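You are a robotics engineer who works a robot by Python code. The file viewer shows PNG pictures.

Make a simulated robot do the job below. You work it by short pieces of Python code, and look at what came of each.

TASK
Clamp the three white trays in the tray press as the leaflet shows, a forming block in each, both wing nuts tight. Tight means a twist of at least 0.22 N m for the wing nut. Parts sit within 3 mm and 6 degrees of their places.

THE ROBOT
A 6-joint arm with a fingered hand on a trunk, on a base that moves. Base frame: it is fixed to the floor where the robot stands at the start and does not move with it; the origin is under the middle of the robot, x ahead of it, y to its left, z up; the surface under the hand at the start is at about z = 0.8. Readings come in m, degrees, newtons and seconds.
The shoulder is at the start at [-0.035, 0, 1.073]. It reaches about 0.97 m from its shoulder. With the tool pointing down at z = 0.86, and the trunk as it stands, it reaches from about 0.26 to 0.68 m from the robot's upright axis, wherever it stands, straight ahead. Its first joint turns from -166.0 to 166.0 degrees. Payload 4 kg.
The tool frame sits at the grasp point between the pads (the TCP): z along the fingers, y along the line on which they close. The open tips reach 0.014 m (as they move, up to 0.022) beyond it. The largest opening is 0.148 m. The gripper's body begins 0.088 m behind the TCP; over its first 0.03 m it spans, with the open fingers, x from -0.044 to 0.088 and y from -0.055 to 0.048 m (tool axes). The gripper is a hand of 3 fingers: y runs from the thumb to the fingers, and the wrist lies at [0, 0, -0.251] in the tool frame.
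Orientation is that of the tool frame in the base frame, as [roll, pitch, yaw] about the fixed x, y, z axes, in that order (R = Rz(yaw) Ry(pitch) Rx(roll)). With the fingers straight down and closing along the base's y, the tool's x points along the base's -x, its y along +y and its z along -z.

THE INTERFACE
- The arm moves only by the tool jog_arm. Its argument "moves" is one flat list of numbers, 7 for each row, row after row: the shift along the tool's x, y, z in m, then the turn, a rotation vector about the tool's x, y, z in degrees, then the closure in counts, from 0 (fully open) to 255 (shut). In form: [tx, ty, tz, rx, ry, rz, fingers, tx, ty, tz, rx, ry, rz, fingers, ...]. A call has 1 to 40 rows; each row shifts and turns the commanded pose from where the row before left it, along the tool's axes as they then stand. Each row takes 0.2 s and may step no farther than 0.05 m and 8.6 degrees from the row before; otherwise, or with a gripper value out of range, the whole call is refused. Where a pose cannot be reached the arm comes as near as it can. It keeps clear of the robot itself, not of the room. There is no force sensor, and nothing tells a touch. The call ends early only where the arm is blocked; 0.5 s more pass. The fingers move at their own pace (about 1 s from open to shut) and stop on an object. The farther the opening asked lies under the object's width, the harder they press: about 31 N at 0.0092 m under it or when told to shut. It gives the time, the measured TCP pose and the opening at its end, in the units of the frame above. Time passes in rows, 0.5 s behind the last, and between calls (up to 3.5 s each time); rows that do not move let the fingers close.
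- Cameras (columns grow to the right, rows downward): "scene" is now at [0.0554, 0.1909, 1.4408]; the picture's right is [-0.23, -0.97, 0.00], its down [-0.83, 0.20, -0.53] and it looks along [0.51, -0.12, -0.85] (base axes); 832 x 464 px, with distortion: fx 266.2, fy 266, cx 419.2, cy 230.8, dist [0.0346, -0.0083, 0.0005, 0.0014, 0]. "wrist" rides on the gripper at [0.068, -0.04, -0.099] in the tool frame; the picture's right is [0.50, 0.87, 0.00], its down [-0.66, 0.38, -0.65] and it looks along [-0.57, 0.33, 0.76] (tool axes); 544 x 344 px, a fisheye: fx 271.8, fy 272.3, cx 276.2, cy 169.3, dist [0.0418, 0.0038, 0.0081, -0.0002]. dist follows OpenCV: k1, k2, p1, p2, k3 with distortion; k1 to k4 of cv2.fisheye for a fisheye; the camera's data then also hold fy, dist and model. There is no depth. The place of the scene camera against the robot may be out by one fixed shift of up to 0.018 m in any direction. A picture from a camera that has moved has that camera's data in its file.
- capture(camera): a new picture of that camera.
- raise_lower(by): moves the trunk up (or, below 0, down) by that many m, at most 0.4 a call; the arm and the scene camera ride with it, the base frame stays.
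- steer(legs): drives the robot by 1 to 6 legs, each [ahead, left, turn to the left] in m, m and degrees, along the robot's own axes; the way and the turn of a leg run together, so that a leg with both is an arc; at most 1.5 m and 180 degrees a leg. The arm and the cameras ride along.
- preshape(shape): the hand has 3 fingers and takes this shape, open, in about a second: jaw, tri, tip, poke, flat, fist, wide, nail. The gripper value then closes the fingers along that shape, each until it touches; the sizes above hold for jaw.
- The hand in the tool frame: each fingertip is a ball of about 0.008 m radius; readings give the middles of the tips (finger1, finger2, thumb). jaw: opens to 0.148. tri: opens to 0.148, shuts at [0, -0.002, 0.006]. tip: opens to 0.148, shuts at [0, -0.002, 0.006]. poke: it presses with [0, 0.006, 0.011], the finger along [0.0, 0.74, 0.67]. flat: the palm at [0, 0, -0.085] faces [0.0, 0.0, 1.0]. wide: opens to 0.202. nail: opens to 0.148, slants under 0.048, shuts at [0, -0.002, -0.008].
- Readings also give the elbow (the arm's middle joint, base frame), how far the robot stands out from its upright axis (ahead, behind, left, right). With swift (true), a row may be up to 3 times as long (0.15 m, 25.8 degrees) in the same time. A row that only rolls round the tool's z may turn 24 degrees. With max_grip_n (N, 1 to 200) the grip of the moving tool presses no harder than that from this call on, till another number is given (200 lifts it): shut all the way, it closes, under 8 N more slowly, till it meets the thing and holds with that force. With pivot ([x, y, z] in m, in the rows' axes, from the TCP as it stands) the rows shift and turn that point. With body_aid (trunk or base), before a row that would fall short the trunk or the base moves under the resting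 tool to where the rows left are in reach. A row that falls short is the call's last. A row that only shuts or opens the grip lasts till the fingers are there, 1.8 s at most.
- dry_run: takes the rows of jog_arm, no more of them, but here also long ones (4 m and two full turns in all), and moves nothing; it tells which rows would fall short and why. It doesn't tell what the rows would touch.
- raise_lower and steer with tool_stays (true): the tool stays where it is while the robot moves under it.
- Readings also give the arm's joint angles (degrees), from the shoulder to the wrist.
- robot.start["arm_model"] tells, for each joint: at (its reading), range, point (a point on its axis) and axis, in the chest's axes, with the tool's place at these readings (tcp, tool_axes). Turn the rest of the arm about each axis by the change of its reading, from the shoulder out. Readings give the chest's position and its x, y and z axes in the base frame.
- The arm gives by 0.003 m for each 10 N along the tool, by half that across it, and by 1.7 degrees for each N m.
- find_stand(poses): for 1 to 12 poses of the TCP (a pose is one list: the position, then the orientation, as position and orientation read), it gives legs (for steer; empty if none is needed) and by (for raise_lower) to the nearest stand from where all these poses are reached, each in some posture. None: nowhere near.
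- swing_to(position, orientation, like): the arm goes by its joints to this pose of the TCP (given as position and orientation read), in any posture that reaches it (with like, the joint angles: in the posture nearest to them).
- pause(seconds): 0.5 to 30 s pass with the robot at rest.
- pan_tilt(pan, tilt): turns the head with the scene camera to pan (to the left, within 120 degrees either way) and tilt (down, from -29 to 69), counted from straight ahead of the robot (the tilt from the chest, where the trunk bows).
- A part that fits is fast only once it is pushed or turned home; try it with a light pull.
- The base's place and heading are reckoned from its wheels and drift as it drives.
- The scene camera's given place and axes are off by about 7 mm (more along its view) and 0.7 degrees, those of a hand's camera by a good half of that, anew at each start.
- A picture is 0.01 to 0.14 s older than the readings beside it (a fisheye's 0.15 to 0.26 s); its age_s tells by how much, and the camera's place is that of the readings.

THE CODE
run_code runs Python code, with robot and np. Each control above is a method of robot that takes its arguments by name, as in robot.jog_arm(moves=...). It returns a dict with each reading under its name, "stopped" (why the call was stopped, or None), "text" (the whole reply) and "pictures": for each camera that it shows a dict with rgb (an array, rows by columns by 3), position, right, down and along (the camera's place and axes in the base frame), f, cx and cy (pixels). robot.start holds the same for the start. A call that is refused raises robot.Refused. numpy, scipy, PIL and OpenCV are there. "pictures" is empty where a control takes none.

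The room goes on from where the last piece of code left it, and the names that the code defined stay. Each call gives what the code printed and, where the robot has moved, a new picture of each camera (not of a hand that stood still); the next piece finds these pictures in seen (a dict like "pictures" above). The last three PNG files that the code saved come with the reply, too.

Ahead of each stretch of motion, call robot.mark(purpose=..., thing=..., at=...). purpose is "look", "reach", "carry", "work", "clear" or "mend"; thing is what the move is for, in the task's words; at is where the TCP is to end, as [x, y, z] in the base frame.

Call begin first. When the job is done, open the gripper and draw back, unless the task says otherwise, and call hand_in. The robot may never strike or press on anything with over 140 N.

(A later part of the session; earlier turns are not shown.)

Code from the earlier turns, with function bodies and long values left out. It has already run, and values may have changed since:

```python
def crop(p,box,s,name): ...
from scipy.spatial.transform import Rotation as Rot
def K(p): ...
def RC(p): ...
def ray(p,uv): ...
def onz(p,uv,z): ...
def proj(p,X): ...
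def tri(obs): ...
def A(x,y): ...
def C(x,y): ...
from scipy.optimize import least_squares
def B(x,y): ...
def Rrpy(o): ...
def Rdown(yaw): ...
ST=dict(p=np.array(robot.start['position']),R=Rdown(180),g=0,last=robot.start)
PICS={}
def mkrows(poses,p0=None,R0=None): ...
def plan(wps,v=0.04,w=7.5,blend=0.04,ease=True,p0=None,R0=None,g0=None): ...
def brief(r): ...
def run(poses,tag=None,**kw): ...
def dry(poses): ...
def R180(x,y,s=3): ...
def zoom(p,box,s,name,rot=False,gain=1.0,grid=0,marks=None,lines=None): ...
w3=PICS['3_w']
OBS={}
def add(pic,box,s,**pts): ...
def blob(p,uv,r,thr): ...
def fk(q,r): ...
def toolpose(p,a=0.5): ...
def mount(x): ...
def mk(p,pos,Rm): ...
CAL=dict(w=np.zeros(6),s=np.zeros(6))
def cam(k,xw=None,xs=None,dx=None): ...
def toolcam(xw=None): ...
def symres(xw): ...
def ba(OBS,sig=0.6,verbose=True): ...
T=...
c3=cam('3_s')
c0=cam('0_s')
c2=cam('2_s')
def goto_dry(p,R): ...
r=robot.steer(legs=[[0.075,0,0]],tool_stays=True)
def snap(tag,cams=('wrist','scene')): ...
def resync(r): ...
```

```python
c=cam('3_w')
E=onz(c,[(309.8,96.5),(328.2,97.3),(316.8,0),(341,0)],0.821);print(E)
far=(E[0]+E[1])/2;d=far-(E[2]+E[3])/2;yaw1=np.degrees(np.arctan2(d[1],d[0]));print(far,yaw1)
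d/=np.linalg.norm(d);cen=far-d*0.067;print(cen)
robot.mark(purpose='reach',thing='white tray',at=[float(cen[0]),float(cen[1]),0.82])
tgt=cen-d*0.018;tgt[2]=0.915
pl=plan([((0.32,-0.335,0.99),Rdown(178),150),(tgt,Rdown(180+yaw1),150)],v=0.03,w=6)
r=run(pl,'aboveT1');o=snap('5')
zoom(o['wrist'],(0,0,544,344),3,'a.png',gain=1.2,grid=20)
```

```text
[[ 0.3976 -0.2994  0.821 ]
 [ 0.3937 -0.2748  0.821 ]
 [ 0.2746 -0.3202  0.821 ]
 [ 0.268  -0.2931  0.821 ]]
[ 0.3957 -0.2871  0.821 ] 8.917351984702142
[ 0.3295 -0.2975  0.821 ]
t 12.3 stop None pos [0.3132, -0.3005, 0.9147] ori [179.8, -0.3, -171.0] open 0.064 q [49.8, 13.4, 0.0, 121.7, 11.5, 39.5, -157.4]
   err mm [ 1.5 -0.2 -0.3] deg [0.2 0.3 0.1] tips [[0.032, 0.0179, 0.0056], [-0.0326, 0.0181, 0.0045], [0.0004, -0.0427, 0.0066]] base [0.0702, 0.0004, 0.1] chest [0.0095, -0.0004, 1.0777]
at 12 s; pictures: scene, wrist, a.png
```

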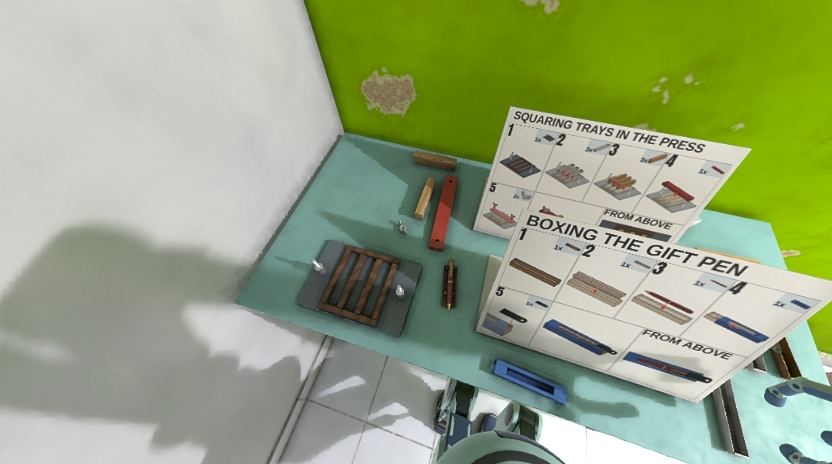

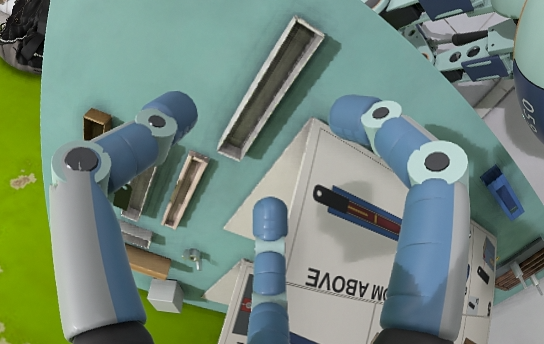

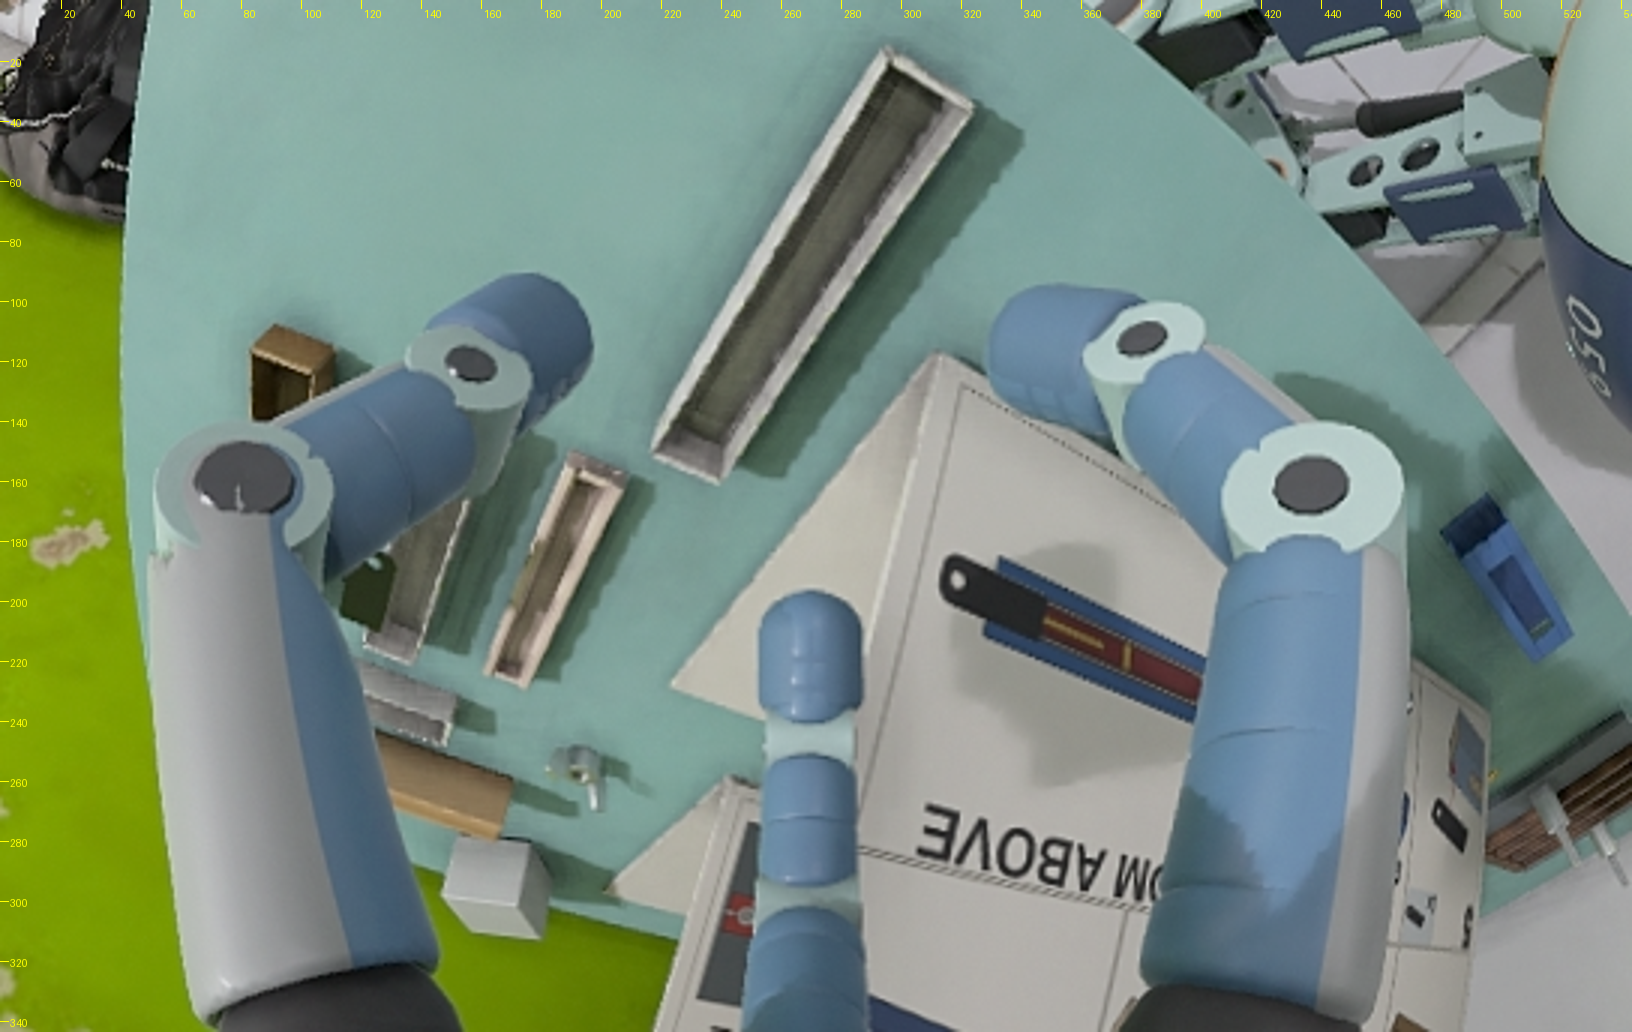

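```python
ST['p']=ST['p']+np.array([0.0013,-0.0002,0]);PICS['5_w']['cmd']=(ST['p'].copy(),ST['R'])
w5=PICS['5_w']
zoom(w5,(205,5,345,170),7,'a.png',gain=1.2,grid=10)
zoom(w5,(75,100,260,320),5.5,'b.png',gain=1.3,grid=10)
zoom(PICS['4_w'],(200,0,380,275),4.5,'c.png',gain=1.3,grid=10)
tc=toolcam()
def hub(uv,az,off):
    e=np.array([np.cos(np.radians(az)),np.sin(np.radians(az)),0]);n=np.cross([0,0,1],e);o=tc['position'];n*=np.sign(n@o)
    d=ray(tc,uv)[0];X=o+d*(off-o@n)/(d@n);return round(X@e,4),round(X[2],4)
print('open f1',hub((444.5,93.5),30,0.011),hub((461.5,161.7),30,0.012),'thumb',hub((91.2,93.9),-90,0.011),hub((74,159.4),-90,0.012))
print('now f1',hub((380.3,112.3),30,0.011),hub((436.7,161.3),30,0.012),'thumb',hub((156.3,120.7),-90,0.011),hub((81,160),-90,0.012))
print(proj(tc,w5['tips']),proj(tc,w3['tips']))
```

```text
open f1 (np.float64(0.0774), np.float64(-0.0213)) (np.float64(0.0663), np.float64(-0.0524)) thumb (np.float64(0.0772), np.float64(-0.0209)) (np.float64(0.0652), np.float64(-0.0512))
now f1 (np.float64(0.0539), np.float64(-0.0164)) (np.float64(0.0606), np.float64(-0.0489)) thumb (np.float64(0.051), np.float64(-0.0199)) (np.float64(0.0634), np.float64(-0.0504))
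[[337.1137 121.6097]
 [267.9623 206.2418]
 [187.0576 115.2692]] [[427.2406  84.275 ]
 [271.4129 244.8831]
 [109.644   81.8205]]
at 12 s; pictures: a.png, b.png, c.png
```

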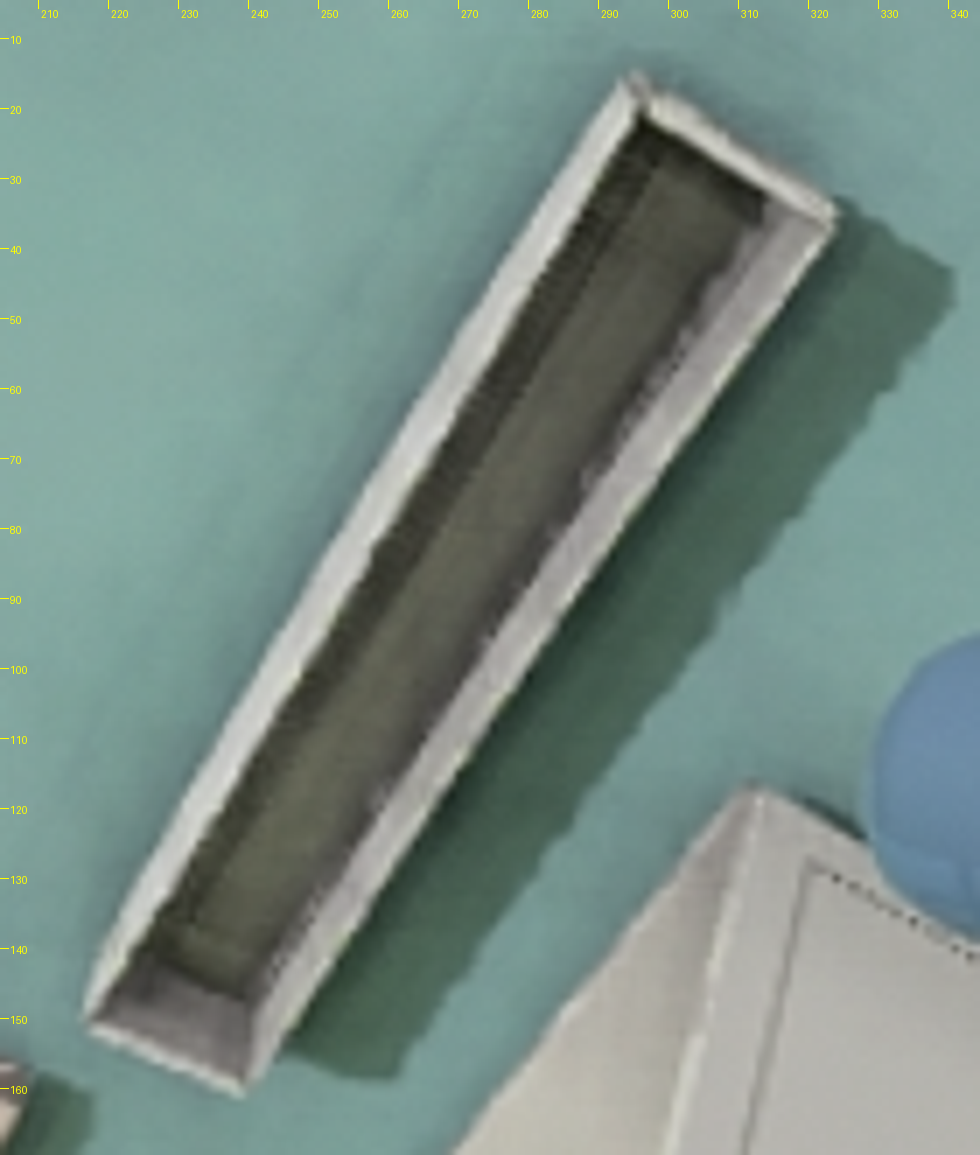

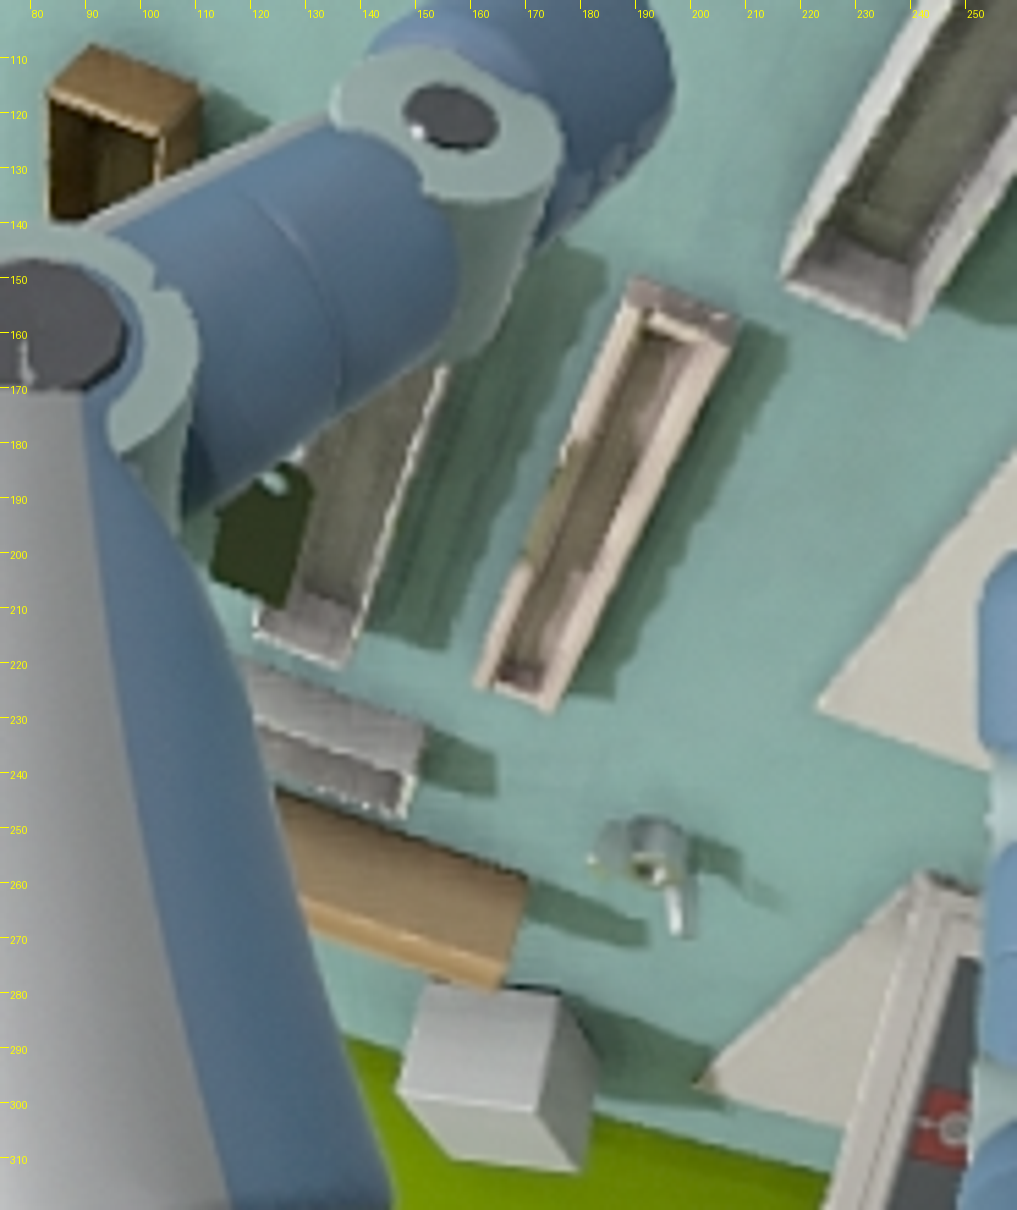

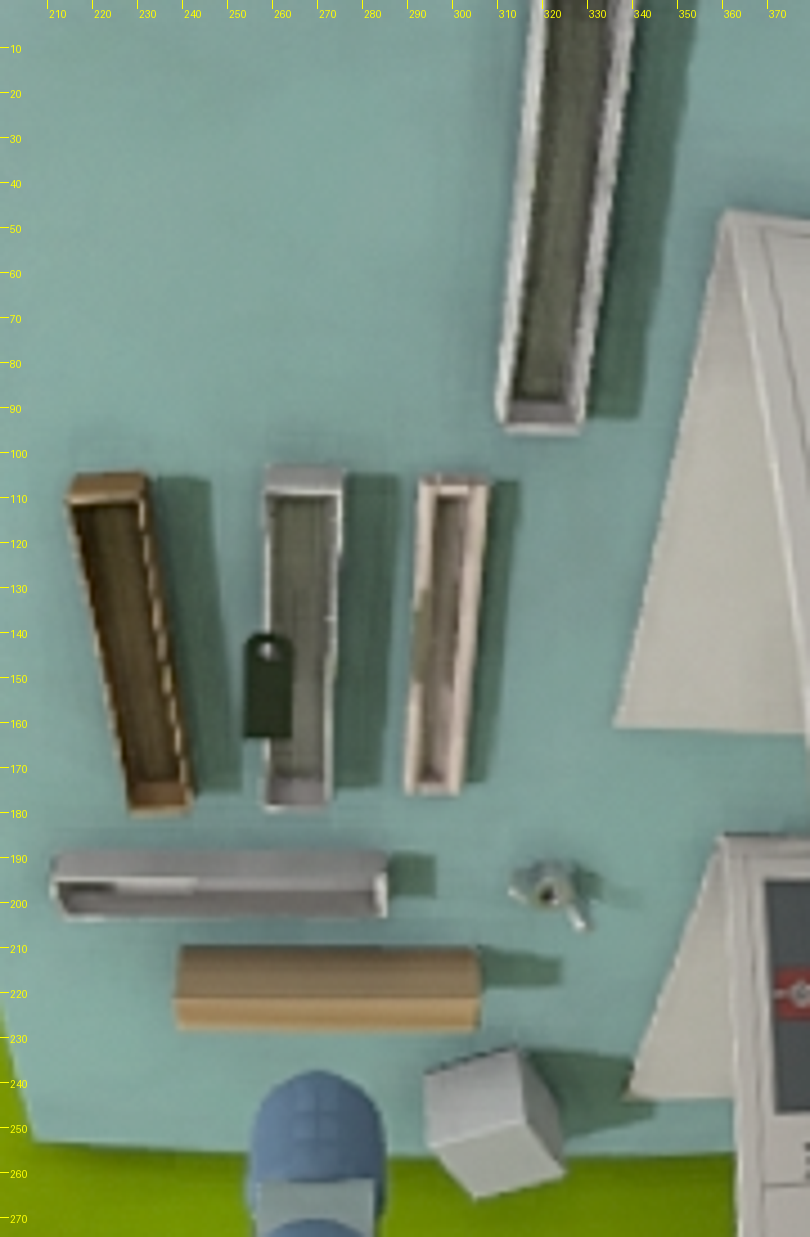

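```python
for k in PICS: PICS[k]['grp']=0 if k[0] in '0123' and k[1]=='_' else 1
GRP={0:np.zeros(3),1:np.zeros(3)};CUR=[1]
_cam0=cam
def cam(k,xw=None,xs=None,dx=None,g=None):
    p=PICS[k] if isinstance(k,str) else k
    c=_cam0(p,xw,xs,dx)
    if g is None: g=GRP[p.get('grp',CUR[0])]
    if np.any(g):
        Rg=Rot.from_rotvec([0,0,g[2]]).as_matrix();c=mk(c,Rg@c['position']+[g[0],g[1],0],Rg@RC(c))
    return c
PLANE={}
def ba(OBS,sig=0.5,verbose=True,show=None):
    names=[n for n in OBS if len(OBS[n])>1];pics=sorted({k for n in names for k in OBS[n]})
    X0=np.array([tri([(cam(k),uv) for k,uv in OBS[n].items()])[0] for n in names])
    idx={k:[(i,OBS[n][k]) for i,n in enumerate(names) if k in OBS[n]] for k in pics}
    npic=len(pics);gs=[g for g in GRP if g!=CUR[0]];o1=12+6*npic;o2=o1+3*len(gs)
    sets={}
    for i,n in enumerate(names):
        if n in PLANE: sets.setdefault(PLANE[n],[]).append(i)
    def f(x,full=False):
        xw=x[:6];xs=x[6:12];D=x[12:o1].reshape(-1,6);G=dict(zip(gs,x[o1:o2].reshape(-1,3)));G[CUR[0]]=np.zeros(3);X=x[o2:].reshape(-1,3);res=[];per={}
        for j,k in enumerate(pics):
            c=cam(k,xw,xs,D[j],G[PICS[k].get('grp',CUR[0])]);ii=[i for i,_ in idx[k]];e=proj(c,X[ii]).reshape(-1,2)-np.array([u for _,u in idx[k]]);res+=list(e.ravel()/sig);per[k]=dict(zip([names[i] for i in ii],e))
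            if k.endswith('w'): res+=list(D[j,:3]/0.0004)+list(D[j,3:]/np.radians(0.1))
            else: res+=list(D[j,:3]/0.002)+list(D[j,3:]/np.radians(0.2))
        for g in gs: res+=list(G[g]/np.array([0.003,0.003,0.005]))
        for ii in sets.values(): res+=list((X[ii,2]-X[ii,2].mean())/0.0004)
        res+=list(xw[:3]/0.003)+list(xw[3:]/np.radians(0.4))+list(xs[:3]/0.012)+list(xs[3:]/np.radians(0.6))+symres(xw)
        return per if full else np.array(res)
    x0=np.r_[CAL['w'],CAL['s'],np.zeros(6*npic),np.ravel([GRP[g] for g in gs]),X0.ravel()]
    s=least_squares(f,x0,loss='soft_l1',x_scale=0.001,max_nfev=25)
    x=s.x;cov=np.linalg.inv(s.jac.T@s.jac);sd=np.sqrt(np.diag(cov))
    CAL['w']=x[:6];CAL['s']=x[6:12]
    for j,k in enumerate(pics): PICS[k]['dx']=x[12+6*j:18+6*j]
    for j,g in enumerate(gs): GRP[g]=x[o1+3*j:o1+3*j+3]
    print('wrist mm',x[:3]*1000,'+-',sd[:3]*1000,'deg',np.degrees(x[3:6]),'+-',np.degrees(sd[3:6]))
    print('scene mm',x[6:9]*1000,'+-',sd[6:9]*1000,'deg',np.degrees(x[9:12]),'grp',GRP)
    per=f(x,True);print('sym',np.round(symres(x[:6]),1))
    for k in pics:
        e=np.array(list(per[k].values()));print(k,'rms',np.sqrt((e**2).mean()).round(2),{n:np.round(v,1).tolist() for n,v in per[k].items() if np.abs(v).max()>1.2},np.round(PICS[k]['dx'][:3]*1000,1),np.round(np.degrees(PICS[k]['dx'][3:]),2))
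    X=dict(zip(names,x[o2:].reshape(-1,3)));SD=dict(zip(names,sd[o2:].reshape(-1,3)))
    for n in names:
        if verbose and (show is None or n in show): print(n,X[n],np.round(SD[n]*1000,1))
    return X
add('5_w',(205,5),7,t1FR=(83,1022),t1FL=(243,1100),l1BR=(752,783))
add('5_w',(75,100),5.5,brN=(46,92),tabh=(274,483),t2FR=(252,636),t2FL=(345,669),liFR=(473,685),liFL=(554,716),liNL=(731,345),st1=(815,708),nut2=(646,868),l2BR=(920,872),cuA=(396,1086),cuB=(536,1101),cuC=(582,1172),cuD=(453,1162),b3bl=(529,879),t3FL=(405,819))
add('5_w',(0,0),3,ph1=(957,579),pn=(741,913))
add('4_w',(200,0),4.5,t1FR=(501,433),t1FL=(581,436),l1BR=(724,210),brN=(65,499),tabh=(267,650),t2N=(264,494),t2FR=(262,810),t2FL=(330,810),liFR=(404,795),liFL=(461,797),liNL=(488,485),st1=(613,725),nut2=(547,894),l2BR=(720,834),cuA=(428,1145),cuB=(523,1123),cuC=(567,1172),cuD=(476,1197),b3bl=(477,947),t3FL=(387,918),pn=(800,993),tFR=(35,1141))
add('3_w',(200,90),8,t2FR=(462,733),t2FL=(577,735),liFR=(714,700),liFL=(817,702),liNL=(867,150),b3bl=(845,968),t3FL=(688,920))
add('3_w',(280,0),9,t1FR=(275,880),t1FL=(438,884))
add('3_w',(190,220),8,cuA=(841,284),cuB=(1008,238),cuC=(1082,331),cuD=(924,381))
add('2_w',(95,70),12,b3bl=(466,553))
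for n in ('cuA','cuB','cuC','cuD'): PLANE[n]='cube'
for n in ('t1FR','t1FL','t2FR','t2FL','t2N','t3FL'): PLANE[n]='tray'
for n in ('tFR','b3bl','b1br'): PLANE[n]='table'
for n in ('l1BR','l2BR','l1BL','l2BL'): PLANE[n]='leaf'
for n in ('hF','hN'): PLANE[n]='bar'
for n in ('sR','sL'): PLANE[n]='stud'
for n in ('pFR','pFL','pNR','pNL'): PLANE[n]='plate'
LM=ba(OBS)
```

```text
wrist mm [ 1.8004  3.0806 -0.3491] +- [1.5173 0.847  3.0106] deg [-0.2661  0.1319 -0.149 ] +- [0.1714 0.1593 0.1053]
scene mm [ -2.2873  -9.2125 -16.5754] +- [2.8414 2.4595 3.8614] deg [-0.2308  0.0529  0.2024] grp {0: array([-0.0012,  0.0019, -0.0016]), 1: array([0., 0., 0.])}
sym [ 0.4  0.1  0.3 -0.2  0.1  0.  -0.7]
0_s rms 0.32 {} [-0.2 -0.6 -0.5] [0.02 0.02 0.07]
0_w rms 0.22 {} [0.3 0.  0.1] [ 0.   -0.08 -0.06]
2_s rms 0.25 {} [-1.8 -1.   1.3] [ 0.02 -0.04 -0.03]
2_w rms 0.38 {} [-0.4  0.2 -0.1] [0.11 0.19 0.27]
3_s rms 0.36 {'pNL': [-0.4, -1.6]} [ 2.2  1.5 -1. ] [-0.05  0.   -0.05]
3_w rms 0.27 {} [ 0.  -0.1 -0. ] [-0.04 -0.   -0.09]
4_w rms 0.28 {} [ 0.4 -0.   0. ] [-0.02 -0.19 -0.05]
5_w rms 0.41 {'pn': [1.3, 0.3]} [-0.3  0.   0. ] [0.02 0.06 0.05]
hF [0.6312 0.3709 0.8133] [5.7 3.2 5.9]
hN [0.4319 0.3298 0.8133] [3.8 2.7 5.9]
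nut1 [0.4304 0.4277 0.8119] [3.9 3.4 5.8]
sR [0.2657 0.3517 0.8738] [2.5 2.6 4.5]
sL [0.2389 0.5501 0.8738] [3.1 3.9 4.5]
band [0.3435 0.26   0.8146] [3.3 2.3 6.8]
l2BL [0.5058 0.2578 0.805 ] [2.6 2.1 3.2]
pFR [0.352  0.3377 0.8088] [2.9 2.6 4.9]
pNR [0.1841 0.3159 0.8088] [2.3 2.4 4.9]
pFL [0.32   0.5862 0.8088] [3.4 4.3 4.9]
pNL [0.1519 0.5626 0.8088] [3.2 4.2 4.9]
b1tr [0.4777 0.3939 0.8297] [2.9 2.6 3.7]
b1tl [0.4755 0.4142 0.8294] [2.9 2.7 3.7]
b1br [0.4778 0.3933 0.804 ] [2.7 2.6 3.4]
l2TL [0.6539 0.276  1.0677] [3.  2.3 3.5]
l1BL [0.2652 0.1695 0.805 ] [2.1 1.8 3.3]
l1TL [0.4164 0.19   1.0635] [5.7 1.9 6. ]
l2TR [ 0.7028 -0.1418  1.0696] [14.   9.8  9. ]
l1BR [ 0.3202 -0.2477  0.8049] [1.5 1.2 3.2]
tFR [ 0.8468 -0.4374  0.804 ] [3.4 2.2 3.5]
ph1 [ 0.3482 -0.2217  0.8611] [1.6 1.3 3.2]
ph2 [ 0.3267 -0.0719  0.8587] [1.7 1.6 3.3]
tabh [ 0.4673 -0.3551  0.8484] [2.  1.1 3.3]
brN [ 0.4418 -0.4236  0.8188] [2.  1.2 3.5]
t2N [ 0.4302 -0.3634  0.8181] [1.9 1.1 3.4]
l2BR [ 0.5569 -0.1624  0.8051] [2.1 1.7 3.2]
pn [ 0.5839 -0.1288  0.8619] [2.  1.6 3.3]
st1 [ 0.5103 -0.2232  0.805 ] [2.1 1.5 3.3]
nut2 [ 0.594  -0.2258  0.8134] [2.2 1.5 3.3]
t1FR [ 0.3975 -0.2968  0.8179] [1.8 1.2 3.4]
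t1FL [ 0.3942 -0.2729  0.818 ] [1.8 1.3 3.4]
t2FR [ 0.5636 -0.3459  0.818 ] [2.5 1.3 3.4]
t2FL [ 0.5589 -0.3223  0.818 ] [2.6 1.4 3.4]
liFR [ 0.5525 -0.2939  0.8104] [3.5 1.5 4.2]
liFL [ 0.5492 -0.2729  0.8108] [3.5 1.6 4.2]
liNL [ 0.4184 -0.2951  0.8126] [2.5 1.4 4.2]
cuA [ 0.7396 -0.244   0.8456] [5.3 2.1 4.2]
cuB [ 0.7116 -0.2051  0.8456] [5.1 2.4 4.3]
cuC [ 0.7567 -0.1695  0.8457] [5.6 2.7 4.2]
cuD [ 0.7895 -0.2072  0.8457] [5.9 2.5 4.3]
b3bl [ 0.6414 -0.2434  0.8042] [2.6 1.7 3.4]
t3FL [ 0.6137 -0.2884  0.818 ] [2.8 1.5 3.4]
at 12 s; pictures: none, as the robot has not moved
```

```python
from scipy.ndimage import map_coordinates
def frame(x,y,z,yaw,roll=0,pitch=0):
    Rm=Rot.from_euler('xyz',[roll,pitch,yaw],degrees=True).as_matrix();o=np.array([x,y,z]);return lambda P:np.array(P,float)@Rm.T+o
def polyl(c,a,b,n=12): return proj(c,np.linspace(a,b,n))
def fitpts(model,x0,obs,prior=None,sig=0.5):
    """model(x)->dict name->3D point or (a,b) edge; obs: list of (cam,name,uv); prior: (mean,sd)"""
    def f(x):
        M=model(x);res=[]
        for c,n,uv in obs:
            m=np.array(M[n])
            if m.ndim==1: res+=list((proj(c,m)-np.array(uv))/sig)
            else:
                o=np.array(c['position']);nn=np.cross(m[0]-o,m[1]-o);nn/=np.linalg.norm(nn);res.append(float(ray(c,uv)[0]@nn)*c['f']/sig)
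        if prior is not None: res+=list((x-np.array(prior[0]))/np.array(prior[1]))
        return np.array(res)
    s=least_squares(f,x0,loss='soft_l1',x_scale='jac');sd=np.sqrt(np.diag(np.linalg.pinv(s.jac.T@s.jac)))
    return s.x,sd,s.fun*sig
def edgepts(c,a,b,t0=0.1,t1=0.9,n=8,rng=2.0,pol=None,ch=None,minmag=4):
    """subpixel edge points near the projected 3D edge a-b"""
    img=c['rgb'].astype(float);out=[]
    for t in np.linspace(t0,t1,n):
        P=np.array(a)+(np.array(b)-np.array(a))*t;u=proj(c,P);d=proj(c,P+(np.array(b)-np.array(a))*0.01)-u;d/=np.linalg.norm(d);nn=np.array([-d[1],d[0]])
        if not(3<u[0]<img.shape[1]-4 and 2<u[1]<img.shape[0]-3): continue
        s=np.arange(-rng-0.75,rng+0.76,0.25);prof=0
        for k in (-1.5,-0.5,0.5,1.5):
            pts=u+d*k+s[:,None]*nn;prof=prof+np.array([map_coordinates(img[:,:,j],[pts[:,1],pts[:,0]],order=1,mode='nearest') for j in range(3)]).T/4
        g=(prof[6:]-prof[:-6])/1.5;ss=s[3:-3]
        m=np.linalg.norm(g,axis=1) if ch is None else np.abs(g@np.array(ch,float))
        i=int(np.argmax(m))
        if i==0 or i==len(m)-1 or m[i]<minmag: continue
        w=np.clip(m-0.7*m[i],0,None);lo=i;hi=i
        while lo>0 and w[lo-1]>0: lo-=1
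        while hi<len(m)-1 and w[hi+1]>0: hi+=1
        out.append(u+nn*(w[lo:hi+1]@ss[lo:hi+1])/w[lo:hi+1].sum())
    return out
def boxmodel(F,L,Wd,H,pre=''):
    M={}
    for a,sa in (('N',-1),('F',1)):
        for b,sb in (('R',-1),('L',1)):
            M[pre+'t'+a+b]=F([sa*L/2,sb*Wd/2,0]);M[pre+'b'+a+b]=F([sa*L/2,sb*Wd/2,-H])
    for h in 'tb':
        for b in 'RL': M[pre+h+b]=(M[pre+h+'N'+b],M[pre+h+'F'+b])
        for a in 'NF': M[pre+h+a]=(M[pre+h+a+'R'],M[pre+h+a+'L'])
    for a in 'NF':
        for b in 'RL': M[pre+'v'+a+b]=(M[pre+'t'+a+b],M[pre+'b'+a+b])
    return M
def wires(c,M,names=None): return [polyl(c,*v) for k,v in M.items() if np.ndim(v)==2 and (names is None or k in names)]
def Z(box,s): return lambda x,y:(box[0]+x/s-.5,box[1]+y/s-.5)
c5=cam('5_w');z=Z((205,5),7)
def trayM(x):
    F=frame(*x[:4]);M=boxmodel(F,x[4],x[5],x[6]);M.update(boxmodel(F,x[4]-2*x[7],x[5]-2*x[7],x[6]-x[7],'i'));return M
obs=[(c5,'tFR',z(83,1022)),(c5,'tFL',z(243,1100)),(c5,'tNL',z(838,222)),(c5,'ibFL',z(247,997)),(c5,'bNR',z(632,70)),(c5,'itNR',z(641,108)),(c5,'ibF',z(160,947)),(c5,'bR',z(110,945)),(c5,'bR',z(400,425)),(c5,'itR',z(400,512)),(c5,'itR',z(200,850)),(c5,'tL',z(560,628))]
x0=[0.331,-0.295,0.818,8.9,0.134,0.0245,0.016,0.001]
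x,sd,res=fitpts(trayM,x0,obs,prior=(x0,[1,1,1e-5,10,1,1,1,0.0003]));print(x,sd,res.round(1));XT1=x
zoom(c5,(205,5,345,170),7,'a.png',gain=1.2,grid=10,lines=wires(c5,trayM(x),['tR','tL','tN','tF','bR','bN','ibF','ibL']))
```

```text
[ 0.3292 -0.2946  0.818   8.3947  0.1339  0.0233  0.0222  0.001 ] [0.0003 0.0002 0.     0.1984 0.0007 0.0004 0.0012 0.0003] [ 0.3  0.9  0.2 -0.2 -0.   0.   1.3 -0.2 -0.2 -0.5  1.   0.9 -0.7 -0.7
  0.6 -0.5 -0.6 -0.4 -0.   0.   0.  -0.  -0.  -0.   0.   0.1]
at 12 s; pictures: a.png
```

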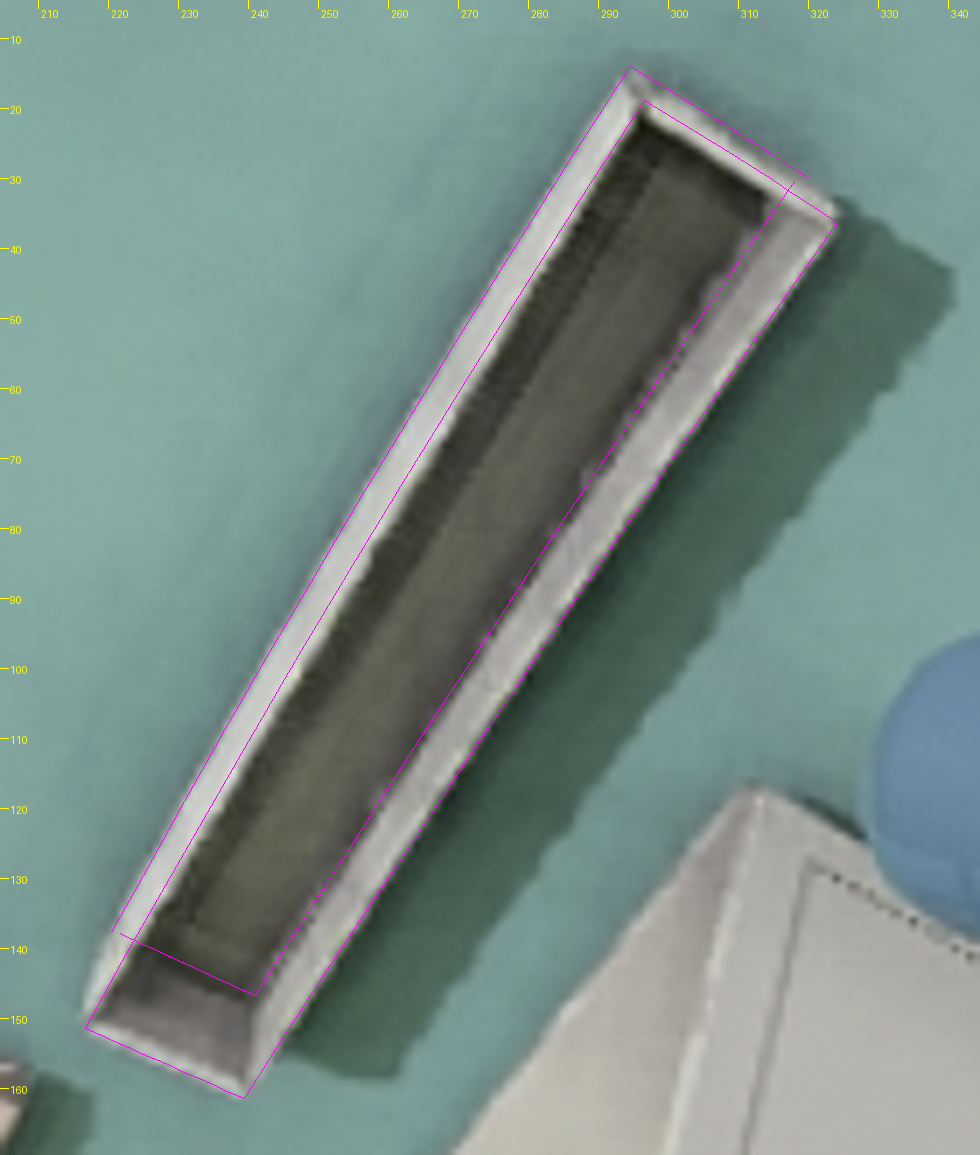

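```python
def uv_(yaw): a=np.radians(yaw);return np.array([np.cos(a),np.sin(a),0]),np.array([-np.sin(a),np.cos(a),0])
def tipsW(r): return np.array(r['position'])+Rrpy(r['orientation']).apply(np.array(r['fingertips']))
eu,ev=uv_(8.4);cT=np.array([0.3292,-0.2946,0])
G1=cT-eu*0.036+ev*0.008
robot.mark(purpose='reach',thing='white tray',at=[float(G1[0]),float(G1[1]),0.815])
pl=plan([(G1+[0,0,0.875],Rdown(188.4),165),(G1+[0,0,0.826],None,165)],v=0.025,blend=0.02)
pl+=[(G1+[0,0,zz],Rdown(188.4),165) for zz in (0.820,0.8165,0.8140)]
dry(pl)
r=run(pl,'touchT1');print(tipsW(r));o=snap('6')
zoom(o['wrist'],(0,0,544,344),3,'a.png',gain=1.2,grid=20)
```

```text
8 every row is in reach
fingertips at the last pose, as now bent (base frame): [[0.259, -0.28, 0.809], [0.32, -0.27, 0.809], [0.298, -0.335, 0.808]]
t 14.2 stop None pos [0.2921, -0.2936, 0.8153] ori [-179.8, 0.0, -171.5] open 0.0529 q [49.4, 24.6, 0.0, 127.8, 19.2, 22.3, -165.3]
   err mm [-0.3 -1.7  1.3] deg [-0.2 -0.   0.1] tips [[0.0302, 0.0167, 0.0055], [-0.0303, 0.0173, 0.0054], [-0.0005, -0.034, 0.0061]] base [0.0702, 0.0004, 0.1] chest [0.0095, -0.0003, 1.0778]
[[ 0.2598 -0.2816  0.8097]
 [ 0.3195 -0.272   0.8098]
 [ 0.2976 -0.3272  0.8093]]
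at 14 s; pictures: scene, wrist, a.png
```

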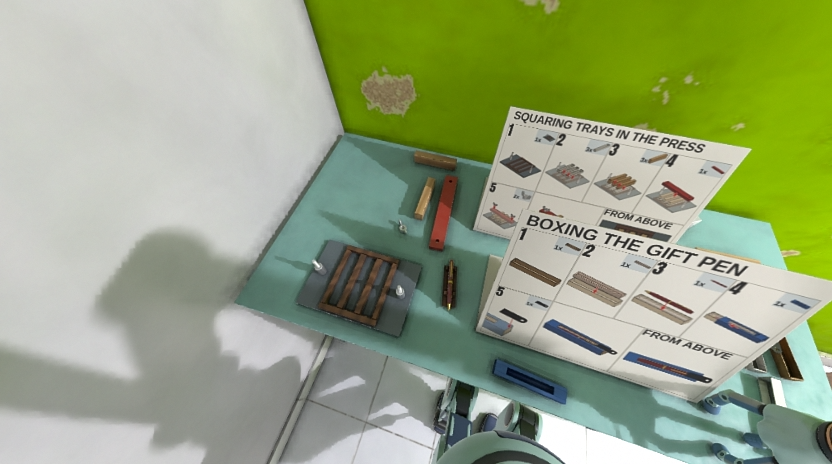

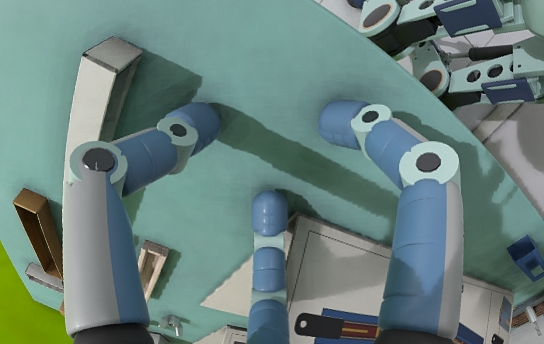

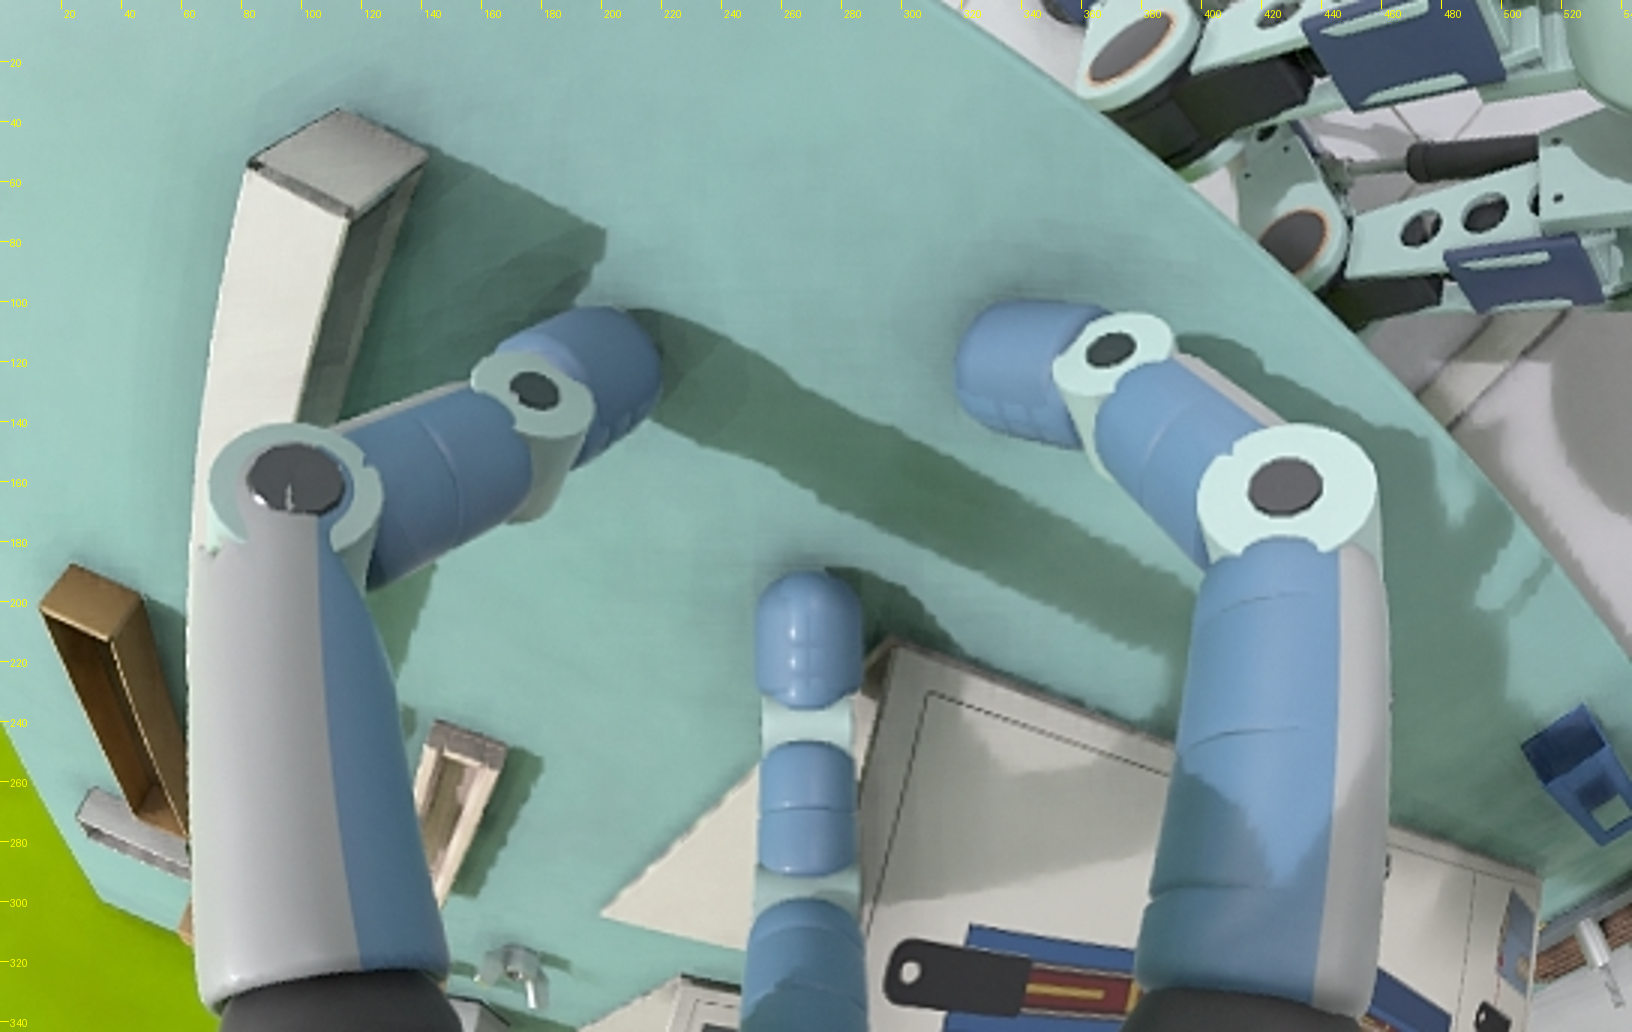

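```python
c6=cam('6_w')
print('pred l1BR',proj(c6,LM['l1BR']),'st1',proj(c6,LM['st1']),'liNL',proj(c6,LM['liNL']),'brN',proj(c6,LM['brN']),'nut2',proj(c6,LM['nut2']))
zoom(c6,(0,0,544,344),3,'a.png',gain=1.0,grid=20,lines=wires(c6,trayM(XT1),['tR','tL','tN','tF','bR','bN']),marks=proj(c6,[LM[n] for n in('l1BR','st1','liNL','brN','nut2','ph1')]+list(tipsW(ST['last']))))
zoom(c6,(50,20,220,200),6,'b.png',grid=10)
zoom(PICS['6_s'],(690,320,832,464),7,'c.png',grid=10)
print(onz(c6,[(113,36.5),(143,51.5)],0.8015),onz(c6,[(82.5,54),(116.5,71.5)],0.8255))
for row in mkrows(pl,p0=PICS['5_w']['cmd'][0],R0=PICS['5_w']['cmd'][1]): print(np.round(row,4))
for p_,_,_ in pl: print(p_)
```

```text
pred l1BR [298.2907 212.9208] st1 [199.5221 303.9034] liNL [166.3187 257.1135] brN [ 11.9903 202.1098] nut2 [170.6308 323.1888]
[[ 0.2876 -0.3829  0.8015]
 [ 0.2862 -0.367   0.8015]] [[ 0.2874 -0.3829  0.8255]
 [ 0.2863 -0.3673  0.8255]]
[  0.0049   0.003    0.0104  -0.      -0.       0.1339 153.8816]
[  0.0094   0.0057   0.0209  -0.      -0.       0.2678 161.6447]
[  0.0045   0.0027   0.0223   0.      -0.       0.1157 165.    ]
[  0.0002   0.0001   0.0236   0.       0.       0.     165.    ]
[  0.      -0.       0.0118   0.       0.       0.     165.    ]
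[  0.     -0.      0.006   0.      0.      0.    165.   ]
[  0.      -0.       0.0035   0.       0.       0.     165.    ]
[  0.      -0.       0.0025   0.       0.       0.     165.    ]
[ 0.3077 -0.2983  0.9046]
[ 0.2976 -0.2941  0.8838]
[ 0.2927 -0.292   0.8615]
[ 0.2924 -0.2919  0.8378]
[ 0.2924 -0.2919  0.826 ]
[ 0.2924 -0.2919  0.82  ]
[ 0.2924 -0.2919  0.8165]
[ 0.2924 -0.2919  0.814 ]
at 14 s; pictures: a.png, b.png, c.png
```

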